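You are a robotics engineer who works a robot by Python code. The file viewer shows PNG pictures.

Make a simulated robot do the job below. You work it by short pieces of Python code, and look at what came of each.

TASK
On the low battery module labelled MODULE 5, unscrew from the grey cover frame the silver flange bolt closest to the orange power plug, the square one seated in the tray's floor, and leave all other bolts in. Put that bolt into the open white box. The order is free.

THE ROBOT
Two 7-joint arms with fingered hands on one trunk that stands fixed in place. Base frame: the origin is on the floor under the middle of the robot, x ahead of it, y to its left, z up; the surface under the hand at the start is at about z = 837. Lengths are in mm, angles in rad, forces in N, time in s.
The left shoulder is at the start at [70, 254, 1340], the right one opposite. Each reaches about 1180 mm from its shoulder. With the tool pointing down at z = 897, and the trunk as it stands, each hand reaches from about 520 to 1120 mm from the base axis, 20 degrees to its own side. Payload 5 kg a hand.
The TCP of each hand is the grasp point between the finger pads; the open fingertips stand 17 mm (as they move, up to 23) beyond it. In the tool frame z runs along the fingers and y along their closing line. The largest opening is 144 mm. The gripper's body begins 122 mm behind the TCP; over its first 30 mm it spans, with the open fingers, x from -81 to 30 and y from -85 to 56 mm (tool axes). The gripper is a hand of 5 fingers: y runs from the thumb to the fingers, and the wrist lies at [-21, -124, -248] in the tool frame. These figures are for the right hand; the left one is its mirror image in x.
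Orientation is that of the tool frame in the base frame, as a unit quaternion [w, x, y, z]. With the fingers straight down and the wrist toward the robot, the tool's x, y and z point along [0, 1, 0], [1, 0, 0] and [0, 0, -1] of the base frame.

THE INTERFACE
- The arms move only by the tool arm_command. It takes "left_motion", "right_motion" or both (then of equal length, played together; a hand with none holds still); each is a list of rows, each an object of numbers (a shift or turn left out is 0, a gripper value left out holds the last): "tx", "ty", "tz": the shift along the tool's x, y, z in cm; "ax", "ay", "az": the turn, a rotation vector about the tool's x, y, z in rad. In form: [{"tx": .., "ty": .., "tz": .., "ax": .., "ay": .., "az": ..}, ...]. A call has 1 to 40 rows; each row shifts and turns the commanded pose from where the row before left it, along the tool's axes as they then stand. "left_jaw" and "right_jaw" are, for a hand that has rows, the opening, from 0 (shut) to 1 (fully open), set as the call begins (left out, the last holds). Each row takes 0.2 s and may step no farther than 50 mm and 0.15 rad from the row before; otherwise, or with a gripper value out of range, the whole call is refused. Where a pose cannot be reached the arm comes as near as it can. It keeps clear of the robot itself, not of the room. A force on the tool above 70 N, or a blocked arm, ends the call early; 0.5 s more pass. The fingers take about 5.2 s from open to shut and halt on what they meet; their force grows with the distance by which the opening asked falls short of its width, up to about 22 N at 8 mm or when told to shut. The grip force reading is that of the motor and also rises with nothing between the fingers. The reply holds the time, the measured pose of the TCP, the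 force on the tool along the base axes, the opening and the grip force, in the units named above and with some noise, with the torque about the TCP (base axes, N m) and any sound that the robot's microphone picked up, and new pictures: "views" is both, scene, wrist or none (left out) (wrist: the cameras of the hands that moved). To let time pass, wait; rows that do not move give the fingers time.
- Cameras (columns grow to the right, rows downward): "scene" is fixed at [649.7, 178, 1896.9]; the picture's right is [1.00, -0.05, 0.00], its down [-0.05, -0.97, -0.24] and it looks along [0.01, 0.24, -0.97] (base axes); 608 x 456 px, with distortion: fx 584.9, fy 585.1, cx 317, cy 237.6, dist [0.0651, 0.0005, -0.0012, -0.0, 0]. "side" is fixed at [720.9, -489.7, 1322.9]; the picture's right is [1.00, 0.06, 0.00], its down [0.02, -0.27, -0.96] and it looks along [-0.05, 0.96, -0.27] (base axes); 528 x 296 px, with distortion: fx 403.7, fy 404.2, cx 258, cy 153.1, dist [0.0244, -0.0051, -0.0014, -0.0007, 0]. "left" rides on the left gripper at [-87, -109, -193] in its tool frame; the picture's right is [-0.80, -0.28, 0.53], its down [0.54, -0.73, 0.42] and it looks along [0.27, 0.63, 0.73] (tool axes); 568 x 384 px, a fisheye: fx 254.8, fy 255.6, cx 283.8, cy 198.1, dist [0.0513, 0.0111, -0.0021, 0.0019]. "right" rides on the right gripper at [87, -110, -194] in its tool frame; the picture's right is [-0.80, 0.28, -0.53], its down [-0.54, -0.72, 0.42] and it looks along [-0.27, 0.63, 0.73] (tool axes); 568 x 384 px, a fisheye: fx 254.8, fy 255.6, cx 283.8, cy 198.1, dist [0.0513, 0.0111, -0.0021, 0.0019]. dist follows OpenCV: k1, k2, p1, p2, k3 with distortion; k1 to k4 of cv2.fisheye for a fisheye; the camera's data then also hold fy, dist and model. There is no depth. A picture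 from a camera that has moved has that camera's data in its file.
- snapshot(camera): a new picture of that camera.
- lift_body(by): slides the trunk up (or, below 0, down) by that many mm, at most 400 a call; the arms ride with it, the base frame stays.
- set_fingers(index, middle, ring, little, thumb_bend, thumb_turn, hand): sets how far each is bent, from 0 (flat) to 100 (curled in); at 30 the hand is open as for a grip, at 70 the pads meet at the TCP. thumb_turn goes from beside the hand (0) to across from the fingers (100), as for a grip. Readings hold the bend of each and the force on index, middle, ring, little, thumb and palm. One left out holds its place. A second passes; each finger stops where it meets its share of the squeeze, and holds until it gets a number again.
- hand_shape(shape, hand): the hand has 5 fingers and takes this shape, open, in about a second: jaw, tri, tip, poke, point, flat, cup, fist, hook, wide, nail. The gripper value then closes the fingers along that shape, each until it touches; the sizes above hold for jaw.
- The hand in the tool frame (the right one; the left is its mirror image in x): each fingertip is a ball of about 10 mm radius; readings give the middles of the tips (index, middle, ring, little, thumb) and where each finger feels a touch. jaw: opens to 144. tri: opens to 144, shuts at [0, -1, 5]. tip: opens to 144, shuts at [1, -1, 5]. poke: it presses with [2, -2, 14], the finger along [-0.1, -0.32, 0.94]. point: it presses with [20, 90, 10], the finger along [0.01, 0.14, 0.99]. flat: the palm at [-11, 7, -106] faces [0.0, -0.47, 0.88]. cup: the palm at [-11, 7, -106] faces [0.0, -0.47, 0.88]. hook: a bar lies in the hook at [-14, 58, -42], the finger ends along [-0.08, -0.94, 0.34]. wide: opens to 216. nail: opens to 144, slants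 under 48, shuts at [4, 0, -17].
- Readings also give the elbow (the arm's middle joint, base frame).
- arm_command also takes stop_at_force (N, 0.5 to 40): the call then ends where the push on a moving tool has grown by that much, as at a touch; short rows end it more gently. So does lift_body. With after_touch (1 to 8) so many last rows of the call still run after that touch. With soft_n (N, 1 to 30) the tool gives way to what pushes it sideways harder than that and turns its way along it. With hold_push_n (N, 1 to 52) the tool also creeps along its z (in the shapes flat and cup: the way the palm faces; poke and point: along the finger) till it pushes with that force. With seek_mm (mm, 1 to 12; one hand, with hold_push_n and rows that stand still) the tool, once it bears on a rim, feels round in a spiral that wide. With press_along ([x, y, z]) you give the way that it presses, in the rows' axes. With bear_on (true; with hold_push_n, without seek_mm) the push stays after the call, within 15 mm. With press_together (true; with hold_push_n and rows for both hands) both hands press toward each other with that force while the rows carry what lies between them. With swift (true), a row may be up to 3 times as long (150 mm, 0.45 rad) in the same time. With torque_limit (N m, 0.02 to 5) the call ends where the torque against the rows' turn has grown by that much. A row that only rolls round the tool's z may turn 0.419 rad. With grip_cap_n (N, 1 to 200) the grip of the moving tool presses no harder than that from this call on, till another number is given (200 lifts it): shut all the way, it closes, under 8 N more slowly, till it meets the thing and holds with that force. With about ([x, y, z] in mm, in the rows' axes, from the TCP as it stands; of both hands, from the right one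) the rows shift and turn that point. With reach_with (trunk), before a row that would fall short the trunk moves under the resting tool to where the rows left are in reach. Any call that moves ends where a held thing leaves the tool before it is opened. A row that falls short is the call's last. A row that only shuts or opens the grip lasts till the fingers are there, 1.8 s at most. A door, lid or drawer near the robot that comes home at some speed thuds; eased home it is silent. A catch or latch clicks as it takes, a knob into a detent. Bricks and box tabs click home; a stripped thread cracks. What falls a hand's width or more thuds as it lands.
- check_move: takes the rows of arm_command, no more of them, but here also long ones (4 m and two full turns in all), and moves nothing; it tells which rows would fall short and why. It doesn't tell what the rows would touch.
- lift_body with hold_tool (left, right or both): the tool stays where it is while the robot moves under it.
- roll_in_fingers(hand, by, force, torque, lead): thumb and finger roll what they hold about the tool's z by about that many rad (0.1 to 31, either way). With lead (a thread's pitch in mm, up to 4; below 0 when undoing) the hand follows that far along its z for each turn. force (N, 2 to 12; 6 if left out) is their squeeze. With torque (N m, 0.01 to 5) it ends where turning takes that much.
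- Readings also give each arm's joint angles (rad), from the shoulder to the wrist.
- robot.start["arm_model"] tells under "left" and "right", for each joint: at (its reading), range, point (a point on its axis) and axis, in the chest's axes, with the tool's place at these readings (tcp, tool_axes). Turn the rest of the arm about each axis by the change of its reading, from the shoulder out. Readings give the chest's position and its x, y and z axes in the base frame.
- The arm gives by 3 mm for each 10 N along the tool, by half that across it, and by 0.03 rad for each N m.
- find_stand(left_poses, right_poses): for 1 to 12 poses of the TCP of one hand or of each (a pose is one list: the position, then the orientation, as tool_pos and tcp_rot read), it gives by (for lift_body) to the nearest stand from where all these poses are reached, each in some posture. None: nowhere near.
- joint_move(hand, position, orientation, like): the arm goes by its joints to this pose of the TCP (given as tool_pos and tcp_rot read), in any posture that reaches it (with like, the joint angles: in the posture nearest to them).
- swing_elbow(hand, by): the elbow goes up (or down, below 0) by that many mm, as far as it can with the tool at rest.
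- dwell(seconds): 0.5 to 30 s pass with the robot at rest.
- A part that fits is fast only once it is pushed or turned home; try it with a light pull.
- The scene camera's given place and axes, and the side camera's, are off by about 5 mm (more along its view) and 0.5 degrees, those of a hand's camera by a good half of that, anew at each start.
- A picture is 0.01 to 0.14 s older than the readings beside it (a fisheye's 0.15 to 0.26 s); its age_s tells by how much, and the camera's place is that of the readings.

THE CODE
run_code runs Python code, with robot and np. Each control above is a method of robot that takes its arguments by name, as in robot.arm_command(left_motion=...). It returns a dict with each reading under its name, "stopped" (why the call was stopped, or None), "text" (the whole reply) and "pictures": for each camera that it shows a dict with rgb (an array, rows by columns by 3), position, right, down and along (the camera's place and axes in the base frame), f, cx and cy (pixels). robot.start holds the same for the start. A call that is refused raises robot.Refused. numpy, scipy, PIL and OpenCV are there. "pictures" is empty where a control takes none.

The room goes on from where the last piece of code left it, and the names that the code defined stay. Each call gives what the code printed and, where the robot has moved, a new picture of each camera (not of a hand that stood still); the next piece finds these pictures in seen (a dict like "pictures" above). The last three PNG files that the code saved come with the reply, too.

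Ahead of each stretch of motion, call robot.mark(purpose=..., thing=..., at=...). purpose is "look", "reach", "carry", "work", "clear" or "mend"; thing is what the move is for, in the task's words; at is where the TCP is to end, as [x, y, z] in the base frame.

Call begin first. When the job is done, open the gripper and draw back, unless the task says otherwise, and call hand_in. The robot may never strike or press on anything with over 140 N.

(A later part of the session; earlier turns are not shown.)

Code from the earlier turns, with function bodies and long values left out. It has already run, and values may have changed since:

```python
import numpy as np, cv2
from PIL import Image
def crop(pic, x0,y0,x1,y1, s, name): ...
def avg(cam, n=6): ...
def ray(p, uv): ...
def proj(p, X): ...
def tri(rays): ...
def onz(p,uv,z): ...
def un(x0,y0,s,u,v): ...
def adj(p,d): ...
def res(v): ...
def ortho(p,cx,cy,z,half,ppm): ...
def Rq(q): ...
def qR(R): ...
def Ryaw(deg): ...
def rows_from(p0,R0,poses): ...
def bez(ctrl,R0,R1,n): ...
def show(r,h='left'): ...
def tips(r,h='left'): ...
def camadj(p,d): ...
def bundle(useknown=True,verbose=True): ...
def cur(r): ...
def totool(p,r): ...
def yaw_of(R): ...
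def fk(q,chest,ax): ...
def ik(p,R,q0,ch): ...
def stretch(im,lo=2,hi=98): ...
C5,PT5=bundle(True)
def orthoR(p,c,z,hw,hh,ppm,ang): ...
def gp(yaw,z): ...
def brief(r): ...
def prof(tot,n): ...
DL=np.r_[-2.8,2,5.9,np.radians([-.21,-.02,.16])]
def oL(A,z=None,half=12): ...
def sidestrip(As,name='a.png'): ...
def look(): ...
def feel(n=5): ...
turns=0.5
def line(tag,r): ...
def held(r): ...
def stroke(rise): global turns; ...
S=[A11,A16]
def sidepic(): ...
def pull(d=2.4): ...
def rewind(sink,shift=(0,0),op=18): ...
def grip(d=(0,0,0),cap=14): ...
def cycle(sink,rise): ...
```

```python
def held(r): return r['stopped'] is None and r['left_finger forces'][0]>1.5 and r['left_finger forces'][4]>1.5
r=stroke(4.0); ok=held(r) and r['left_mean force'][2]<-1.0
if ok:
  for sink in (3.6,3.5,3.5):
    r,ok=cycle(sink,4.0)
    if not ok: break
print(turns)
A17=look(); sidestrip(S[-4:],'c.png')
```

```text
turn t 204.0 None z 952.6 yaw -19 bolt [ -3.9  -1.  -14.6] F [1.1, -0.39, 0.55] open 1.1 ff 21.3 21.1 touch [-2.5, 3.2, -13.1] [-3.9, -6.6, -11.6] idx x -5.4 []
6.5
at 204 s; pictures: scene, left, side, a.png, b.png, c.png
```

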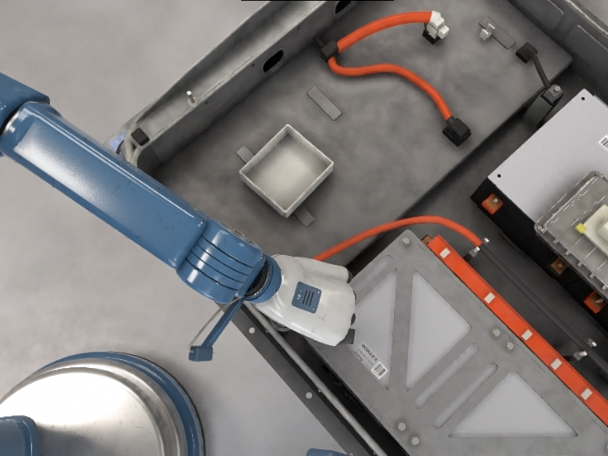

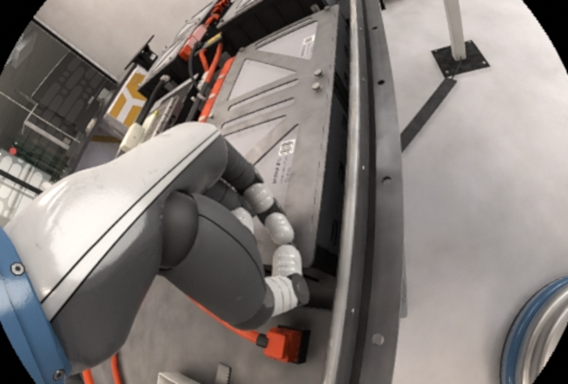

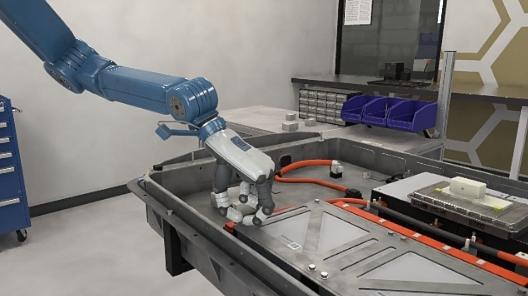

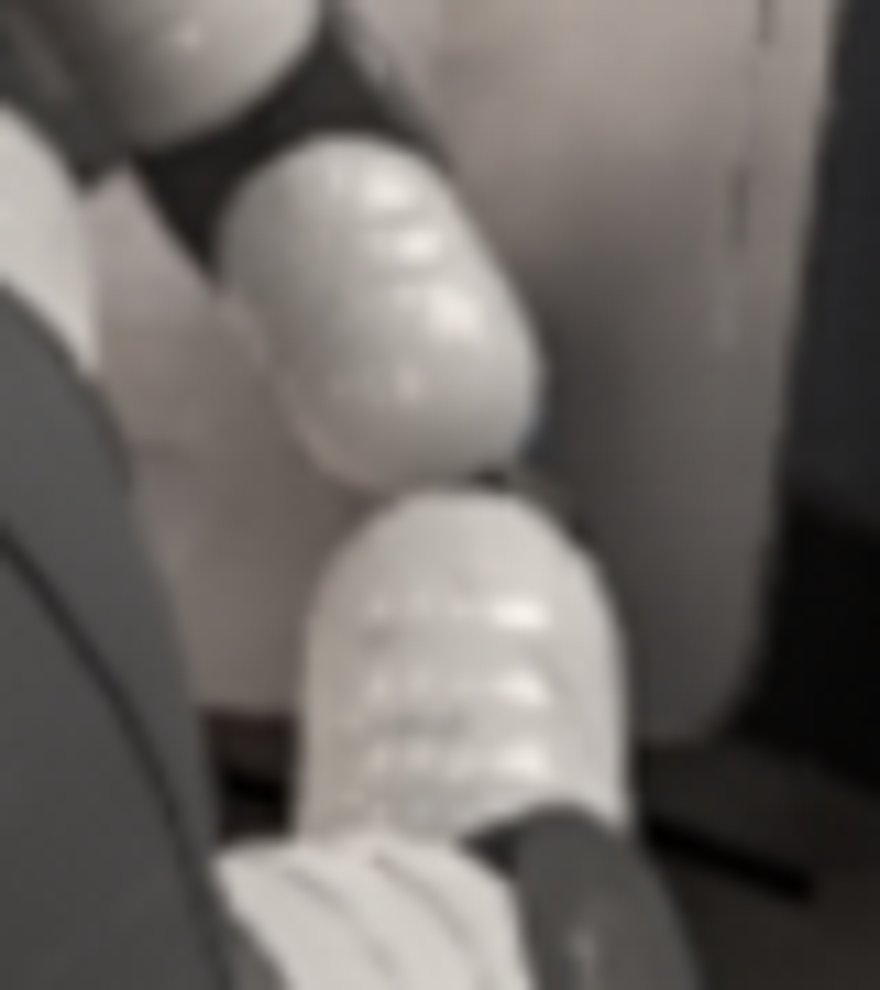

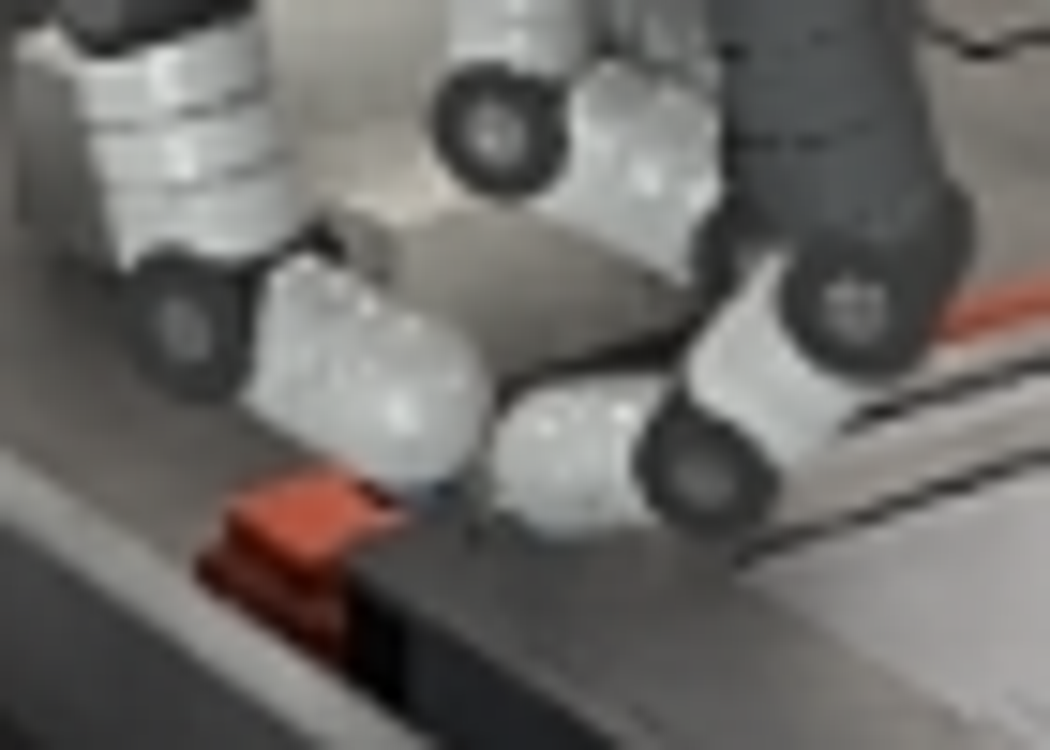

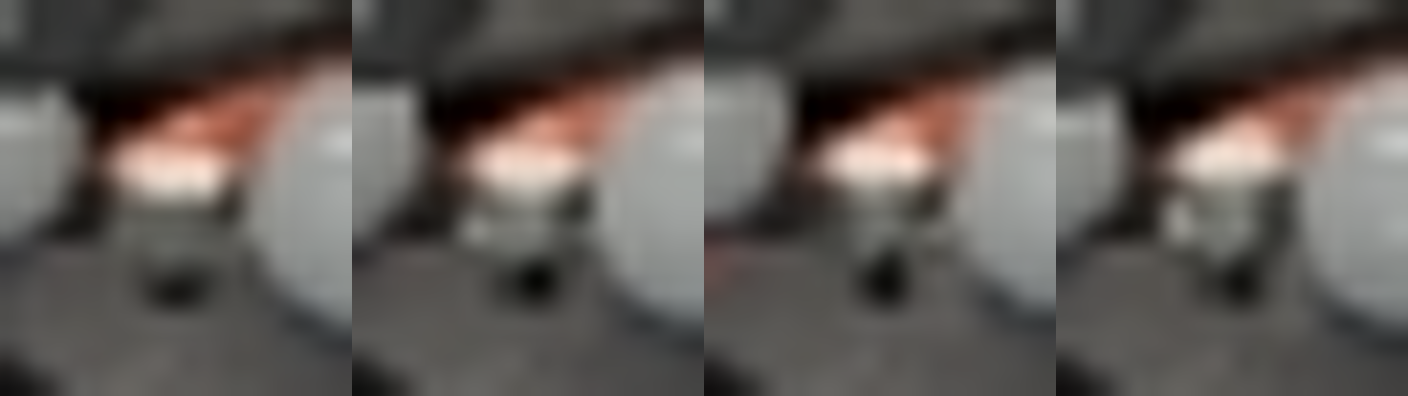

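```python
r=robot.arm_command(left_motion=[dict(tz=-.1)]*5+[dict(tz=0)]*2,stop_at_force=4); line('lift',r); print(r['left_finger_force'])
A18=look()
Image.fromarray(np.hstack([cv2.resize(stretch(A['side']['rgb'][208:232,231:255],1,85),None,fx=22,fy=22,interpolation=cv2.INTER_CUBIC) for A in (A17,A18)])).save('c.png')
```

```text
lift t 205.9 None z 956.8 yaw -19 bolt [ -2.9   0.8 -10.4] F [0.1, 0.07, -0.21] open 0.8 ff 20.2 20.6 touch [-3.1, 2.9, -11.9] [-4.8, -7.0, -12.2] idx x -5.1 []
14.3
at 206 s; pictures: scene, left, side, a.png, b.png, c.png
```

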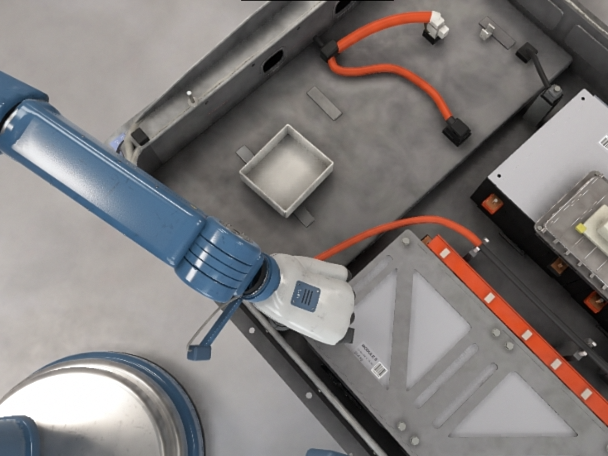

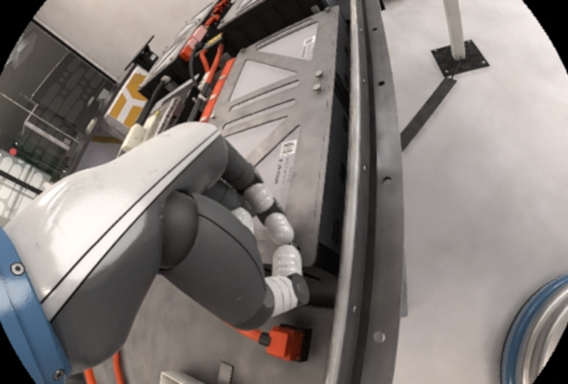

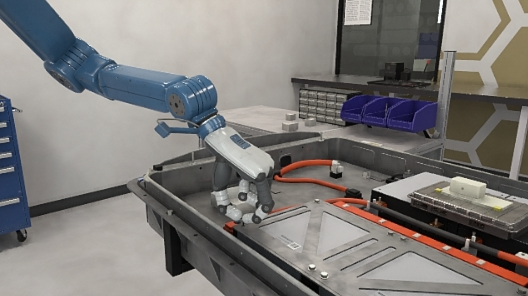

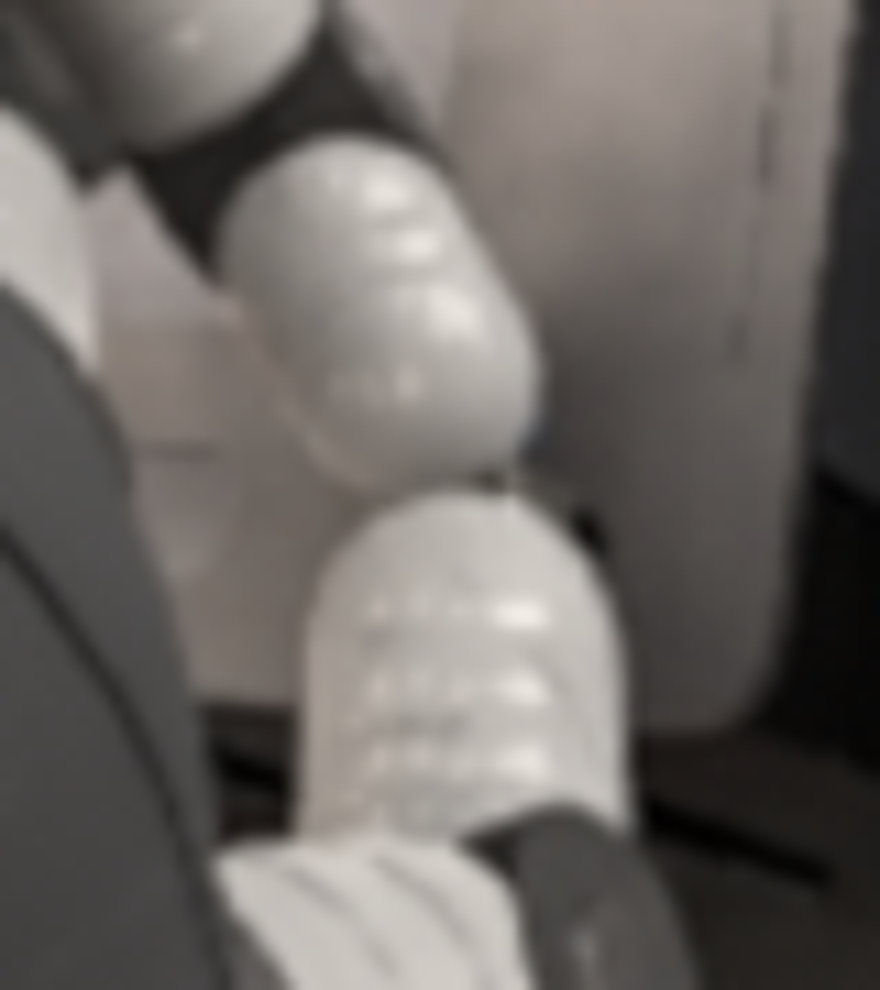

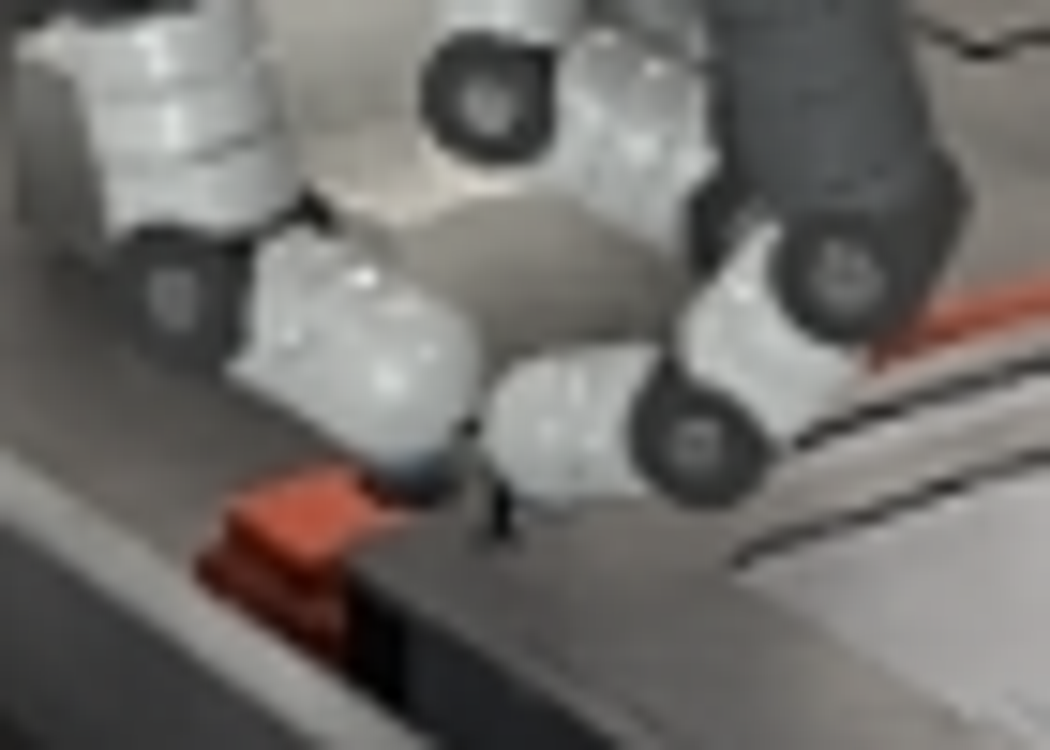

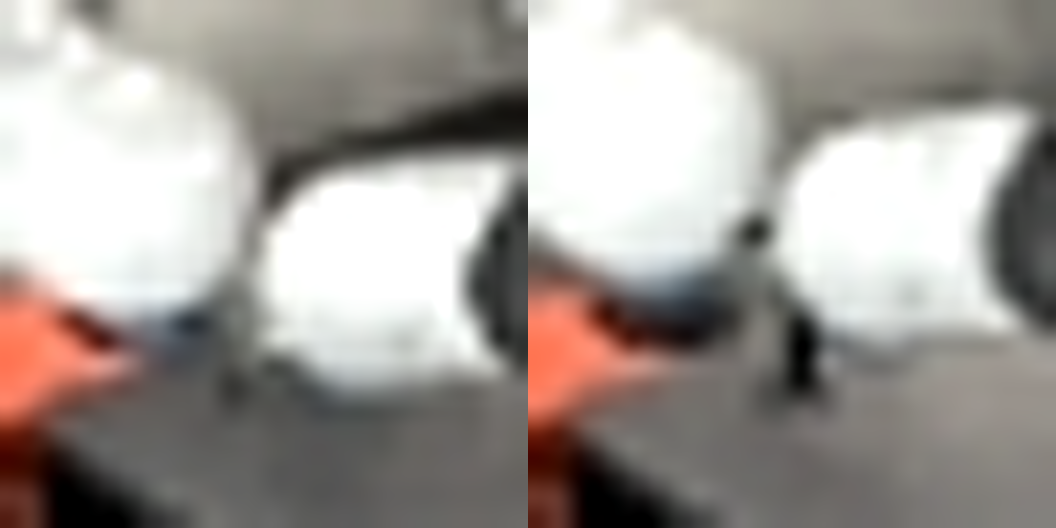

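```python
box=np.mean([PT5[k] for k in ['Kfar','Kright','Knear','Kleft']],0); print(box,[PT5[k].round(0) for k in ['Kfar','Kright','Knear','Kleft']])
robot.mark(purpose='carry',thing='silver flange bolt, to the open white box',at=[float(box[0]),float(box[1]),890.0])
r19=robot.arm_command(left_motion=[dict(tz=-.2)]*3+[dict(tz=-.4)]*7,stop_at_force=5); line('lift',r19)
A19={c:avg(c,4) for c in ['side','left']}
crop(A19['left'],250,205,340,295,11,'a.png'); crop(A19['side'],210,175,280,235,15,'b.png')
print(tips(r19))
```

```text
[615.96539218 557.49064623 909.47780012] [array([621., 641., 909.]), array([699., 562., 909.]), array([611., 475., 910.]), array([533., 553., 910.])]
lift t 208.3 None z 990.8 yaw -19 bolt [-4.  -0.4 23.6] F [0.2, -0.6, 0.6] open 0.8 ff 21.2 23.9 touch [-1.9, 2.5, -12.4] [-3.5, -6.5, -11.3] idx x -5.1 []
[[ 657.33382613  261.24219059 1005.90335439]
 [ 649.84467721  281.31480749 1074.01453335]
 [ 655.40570244  305.2000021  1083.45129534]
 [ 659.80463317  322.39973326 1090.07841059]
 [ 635.30008965  271.56484896 1009.07938661]]
at 208 s; pictures: scene, left, side, a.png, b.png
```

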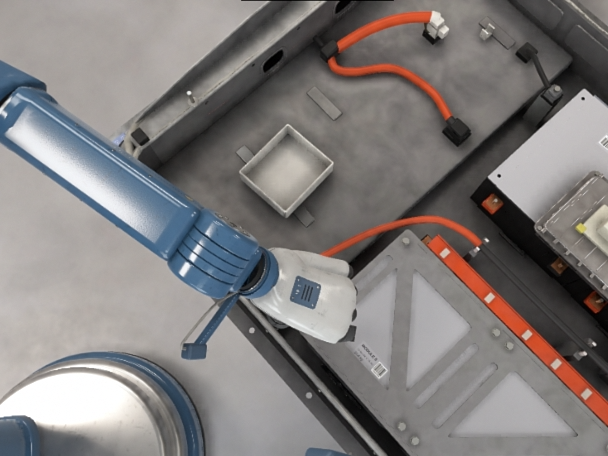

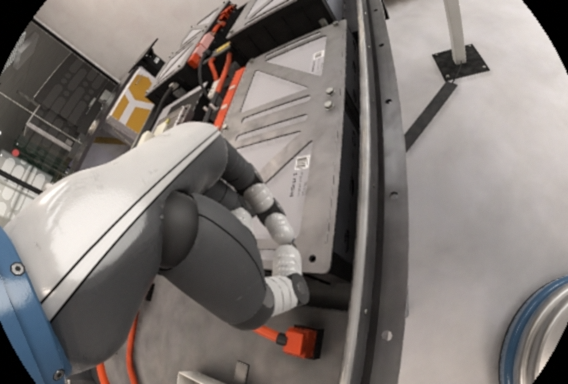

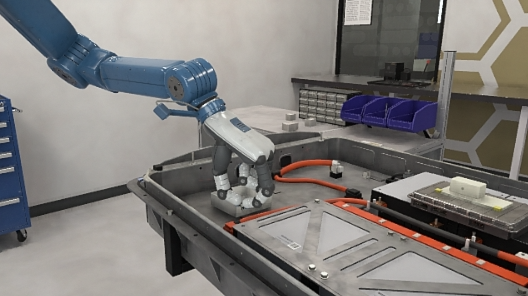

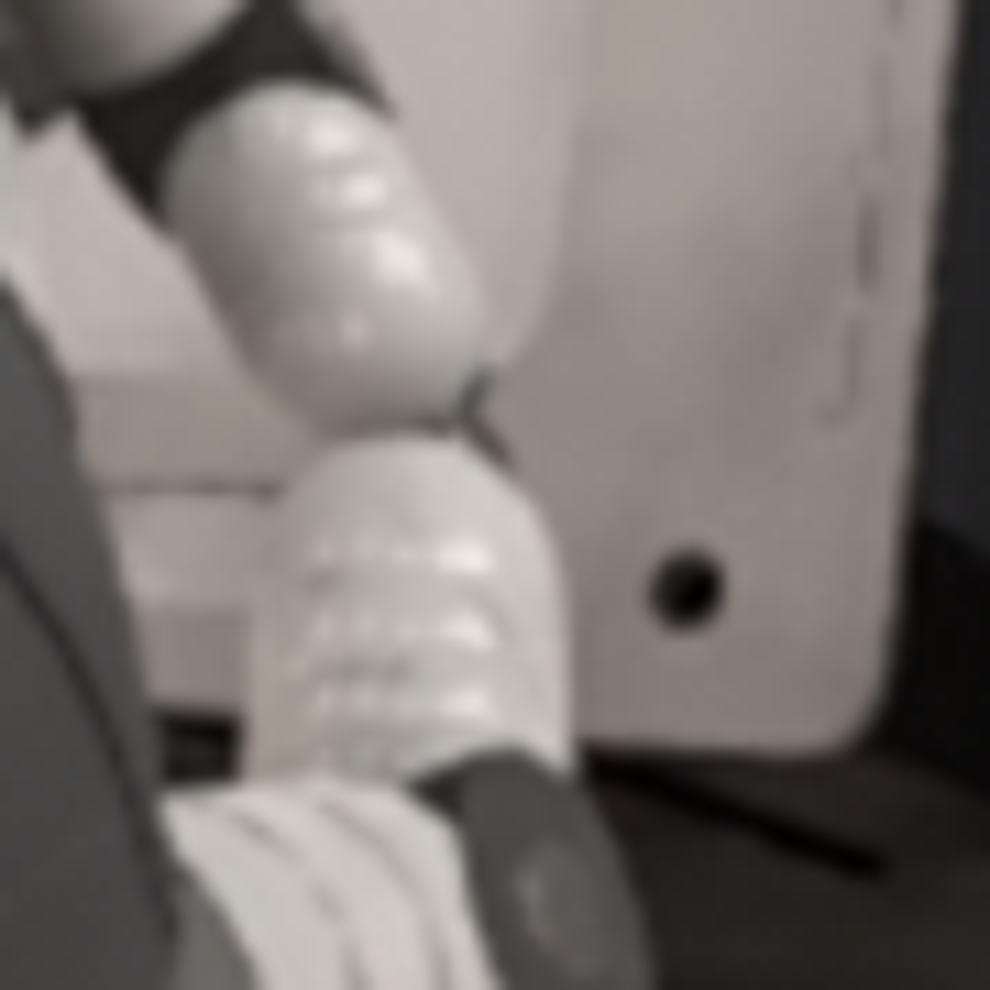

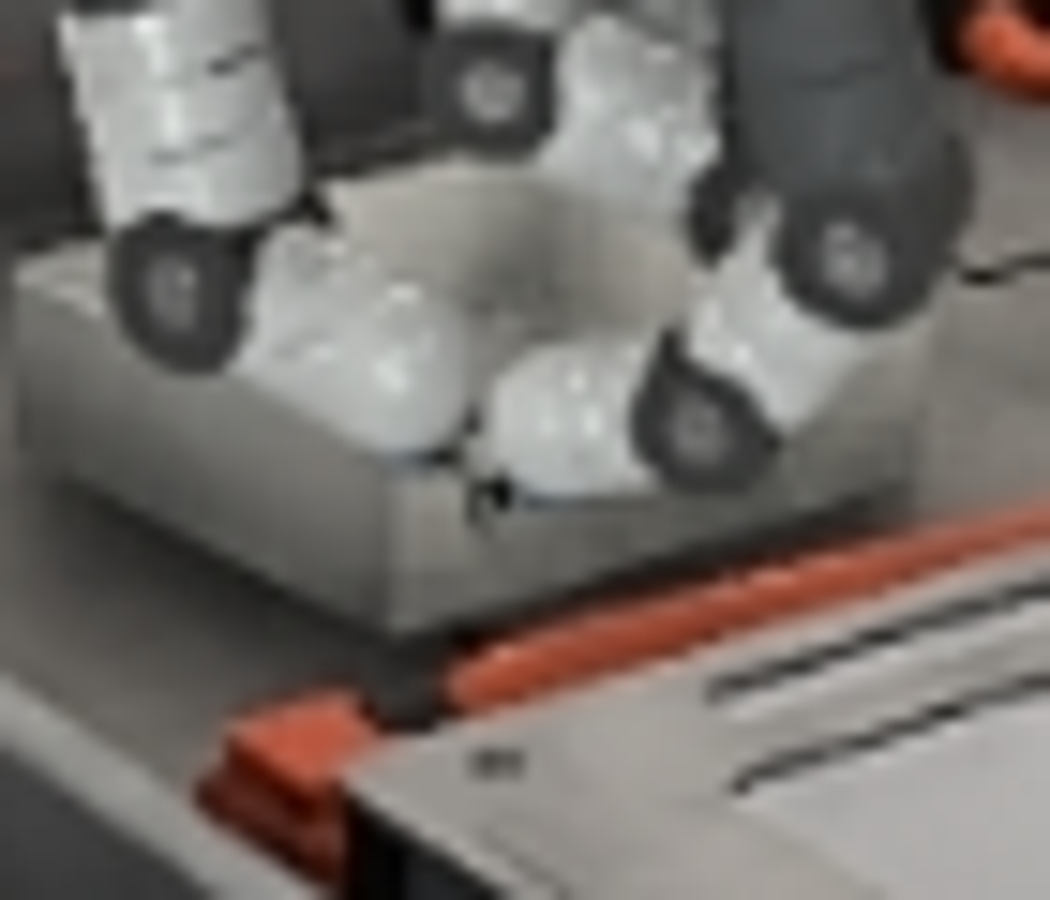

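```python
pc,Rc=cur(r19); RB=Ryaw(2)
gb=box-RB.apply([-3.0,-6.0,0]); gb[2]=925
rows=rows_from(pc,Rc,bez([pc,pc+[-5,60,15],gb+[0,0,110],gb],Rc,RB,18))
ck=robot.check_move(left_motion=rows+[dict(tz=4.2)])['text']; print(ck)
if ck.startswith('every row'):
    r20=robot.arm_command(left_motion=rows); brief(r20); print(gb,r20['left_elbow'])
A20={c:avg(c,4) for c in ['side','left']}
crop(A20['left'],200,160,400,350,5,'a.png'); crop(A20['side'],195,155,290,230,12,'b.png')
print(proj(camadj(A20['left'],DL),[PT5[k] for k in ['Kfar','Kright','Knear','Kleft']]))
```

```text
every row is in reach
left fingertips at the last pose, as now bent (base frame): [[631.0, 556.0, 898.0], [616.0, 572.0, 966.0], [613.0, 596.0, 976.0], [610.0, 613.0, 983.0], [607.0, 558.0, 901.0]]
t 212.3 stop None 
 pos [620.4 561.9 923.9] yaw 2.1 z-axis [-0.003 -0.003 -1.   ] bolt in tool [-297.    16.5  -36. ] 
 F [0.0, 0.4, 0.2] None T [0.01, 0.01, -0.03] open 1.3 grip 14.2 ff [21.7, 0.1, 0.0, 0.0, 24.5, 0.0] 
 tips [-4.3, 9.7, -16.3] [-2.5, -14.5, -17.9] touch [[-1.8, 3.0, -11.6], None, None, None, [-5.0, -7.3, -12.2]] []
[621.85703865 560.69821569 925.        ] [99.8, 649.3, 1342.1]
[[237.2329428  285.74816987]
 [277.49391244 194.49716582]
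 [383.22371884 216.55226654]
 [337.45566954 341.9662418 ]]
at 212 s; pictures: scene, left, side, a.png, b.png
```

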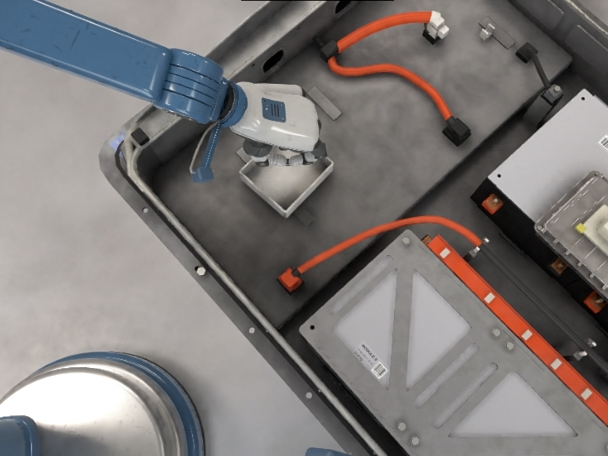

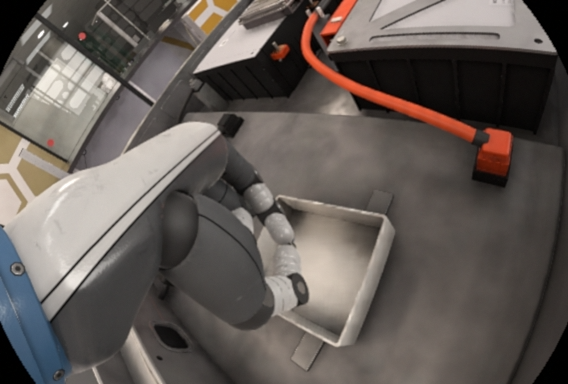

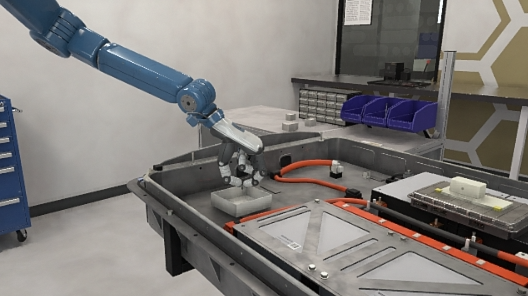

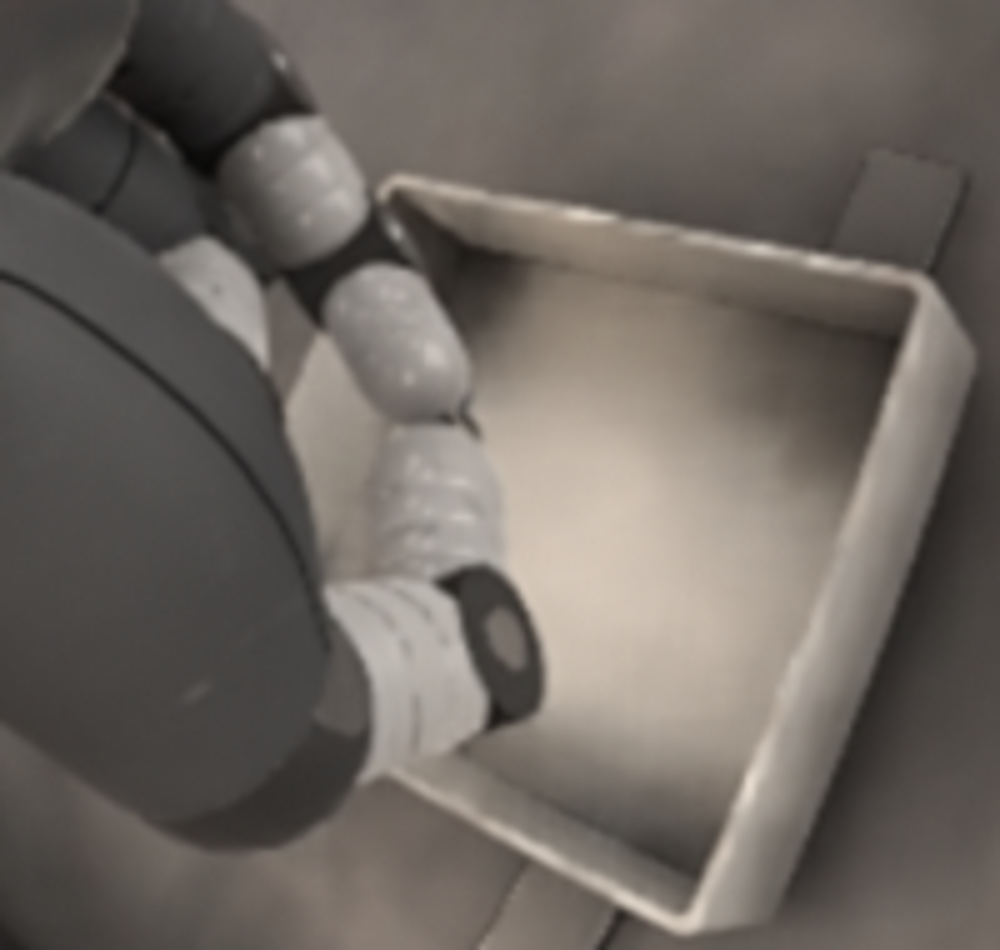

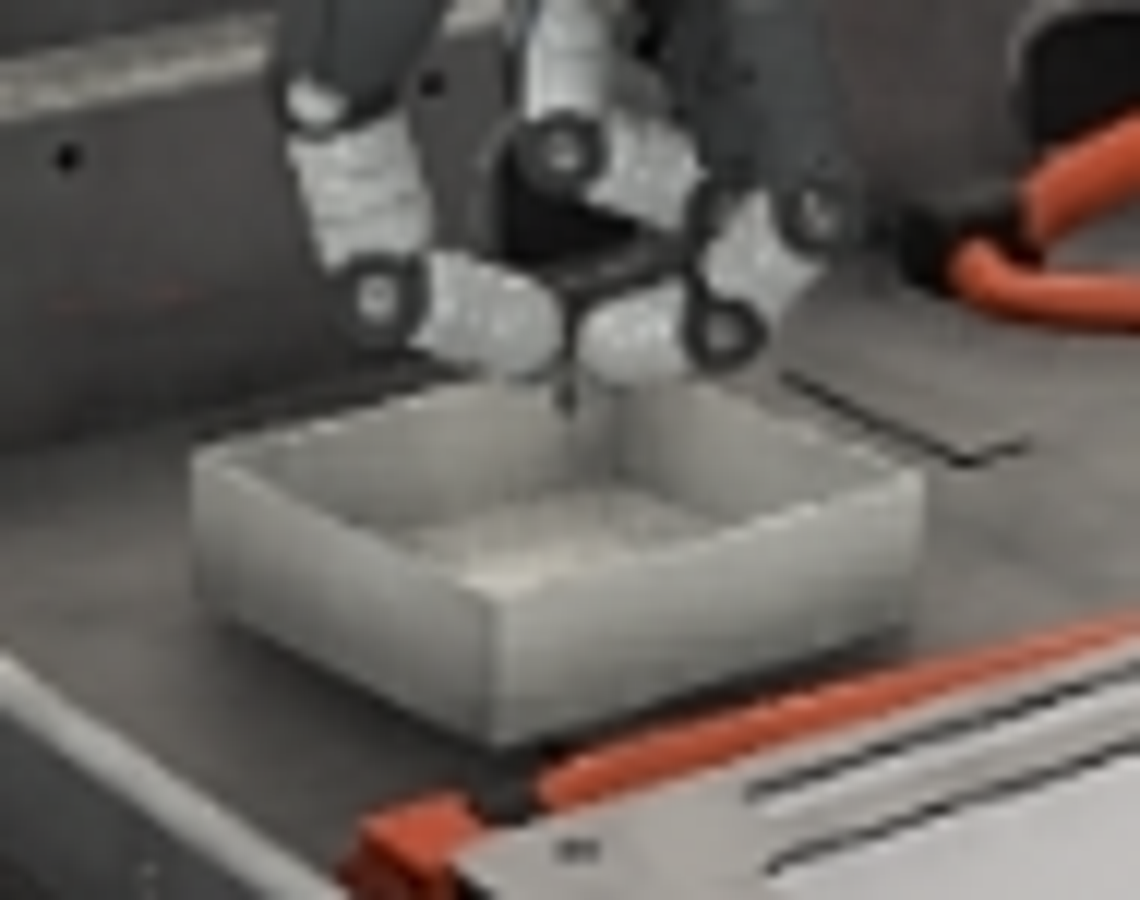

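```python
fl,e=tri([ray(camadj(A20['left'],DL),un(200,160,5,468,247)),(PT5['Kright']+[-2,0,0],np.array([0,0,1.]))]); print(fl,e)
zt=float(np.clip(fl[2],875,881))+6
pc,Rc=cur(r20)
rows=rows_from(pc,RB,bez([pc,np.array([pc[0],pc[1]-1.5,zt])],RB,RB,11))
r21=robot.arm_command(left_motion=rows,stop_at_force=2.5); brief(r21)
A21={c:avg(c,4) for c in ['side','left','scene']}
crop(A21['left'],200,160,400,350,5,'a.png'); crop(A21['side'],195,155,290,230,12,'b.png'); crop(A21['scene'],225,110,345,230,9,'c.png')
```

```text
[696.53836048 562.71409585 873.50996463] [0.6507648572368487, 0.6507648572369125]
t 214.9 stop None 
 pos [619.9 559.3 879.6] yaw 1.9 z-axis [ 0.    -0.003 -1.   ] bolt in tool [-294.5   18.   -80.2] 
 F [-0.1, 0.0, 0.6] None T [0.0, 0.04, -0.01] open 1.5 grip 14.1 ff [20.3, 0.0, 0.1, 0.0, 24.1, 0.1] 
 tips [-5.3, 8.9, -16.7] [-2.8, -15.4, -16.5] touch [[-3.7, 3.2, -11.8], None, None, None, [-5.5, -7.0, -12.0]] []
at 215 s; pictures: scene, left, side, a.png, b.png, c.png
```

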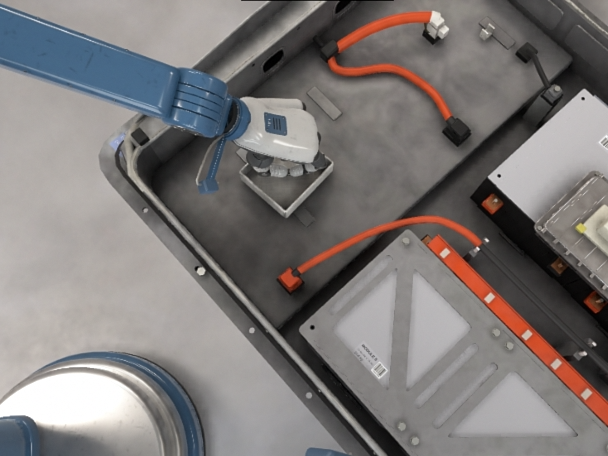

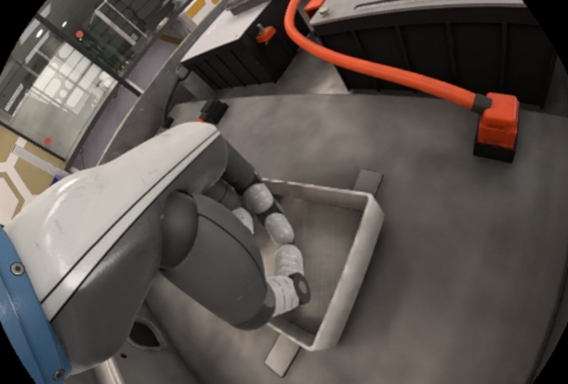

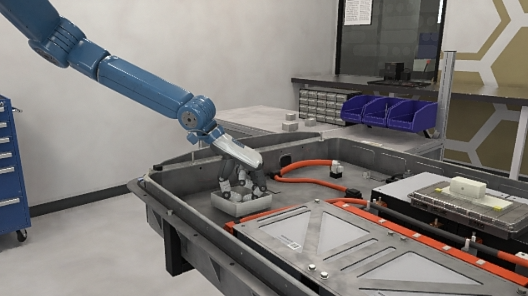

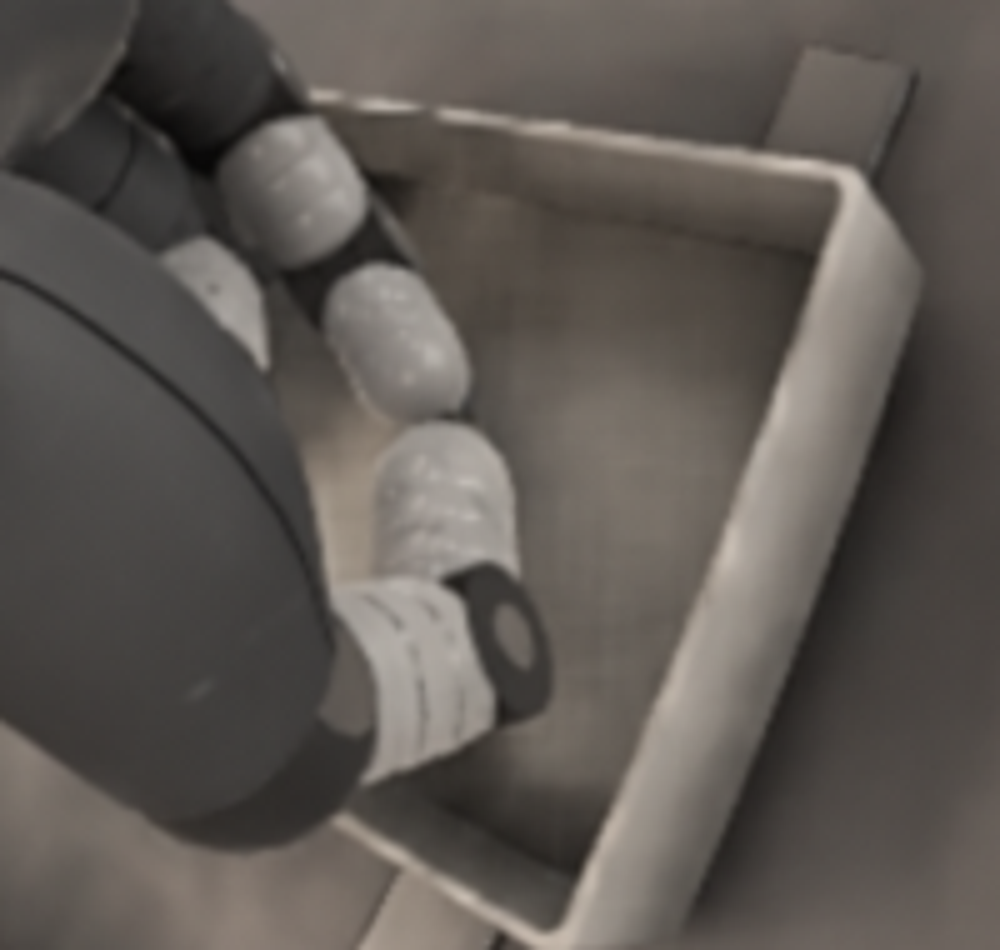

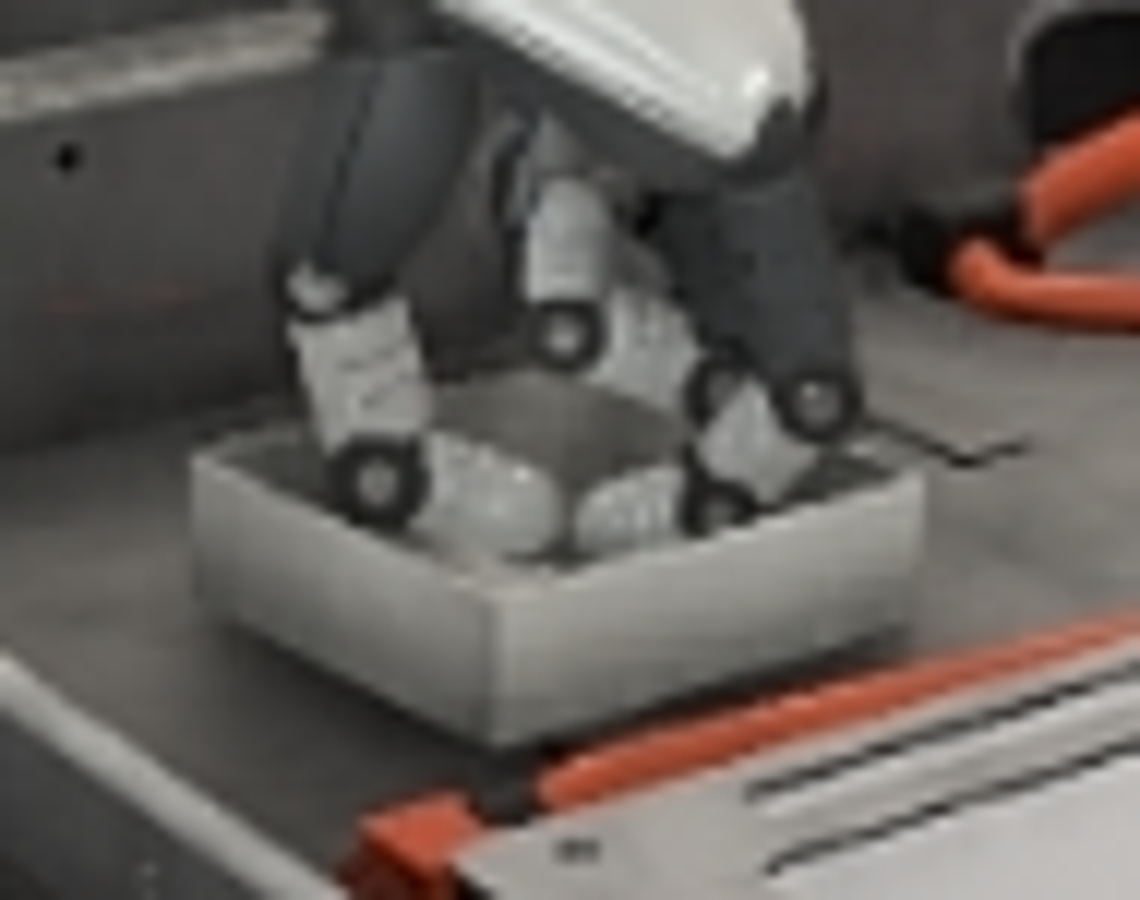

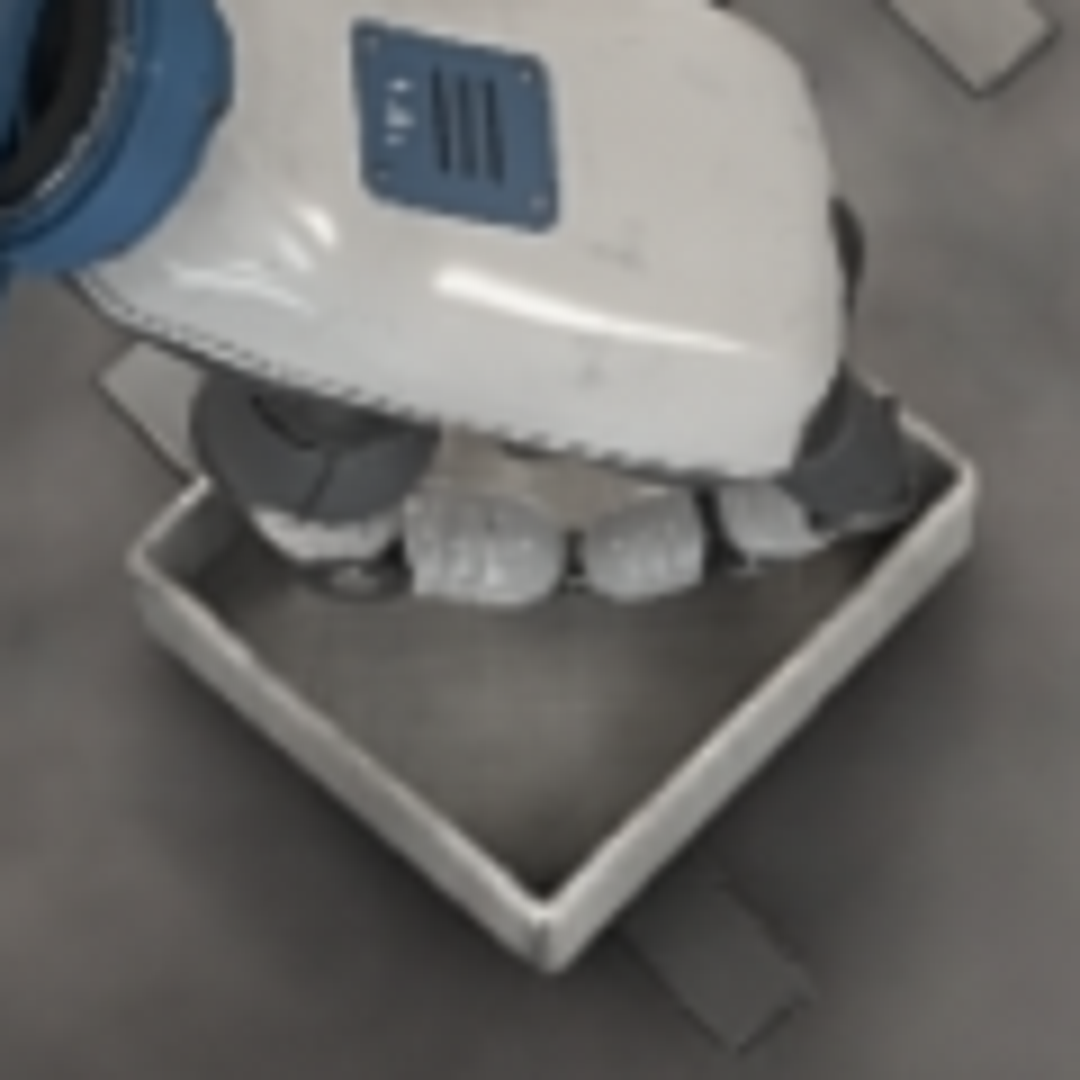

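```python
robot.mark(purpose='clear',thing='silver flange bolt in the open white box',at=[618,559,950])
r=robot.arm_command(left_motion=[dict(ty=-.1),dict(ty=-.1)]+[dict(tz=0)]*4,left_jaw=16/144); brief(r)
if max(r['left_finger forces'])<0.6:
    r22=robot.arm_command(left_motion=[dict(tz=-v) for v in (.3,.7,1.2,1.6,1.6,1.1,.5)]); brief(r22)
A22={c:avg(c,4) for c in ['side','left','scene']}
crop(A22['left'],200,160,400,350,5,'a.png'); crop(A22['side'],195,145,290,230,11,'b.png'); crop(A22['scene'],225,110,345,230,9,'c.png')
```

```text
t 216.6 stop None 
 pos [619.2 559.7 881.1] yaw 2.1 z-axis [-0.003 -0.003 -1.   ] bolt in tool [-295.    17.6  -78.8] 
 F [0.4, -0.2, 0.2] [-0.16, 0.04, -0.02] T [0.0, -0.02, -0.04] open 16.7 grip 0.1 ff [0.0, 0.0, 0.0, 0.0, 0.0, 0.0] 
 tips [-3.4, 18.8, -16.1] [-3.5, -19.6, -16.8] touch None []
t 218.5 stop None 
 pos [619.7 558.9 950.2] yaw 2.1 z-axis [-0.003 -0.003 -1.   ] bolt in tool [-294.    17.3   -9.7] 
 F [-0.4, 0.2, -0.8] None T [0.03, -0.02, 0.03] open 17.1 grip 0.1 ff [0.1, 0.0, 0.0, 0.0, 0.1, 0.0] 
 tips [-3.4, 18.8, -16.1] [-3.0, -18.5, -17.0] touch None []
at 218 s; pictures: scene, left, side, a.png, b.png, c.png
```

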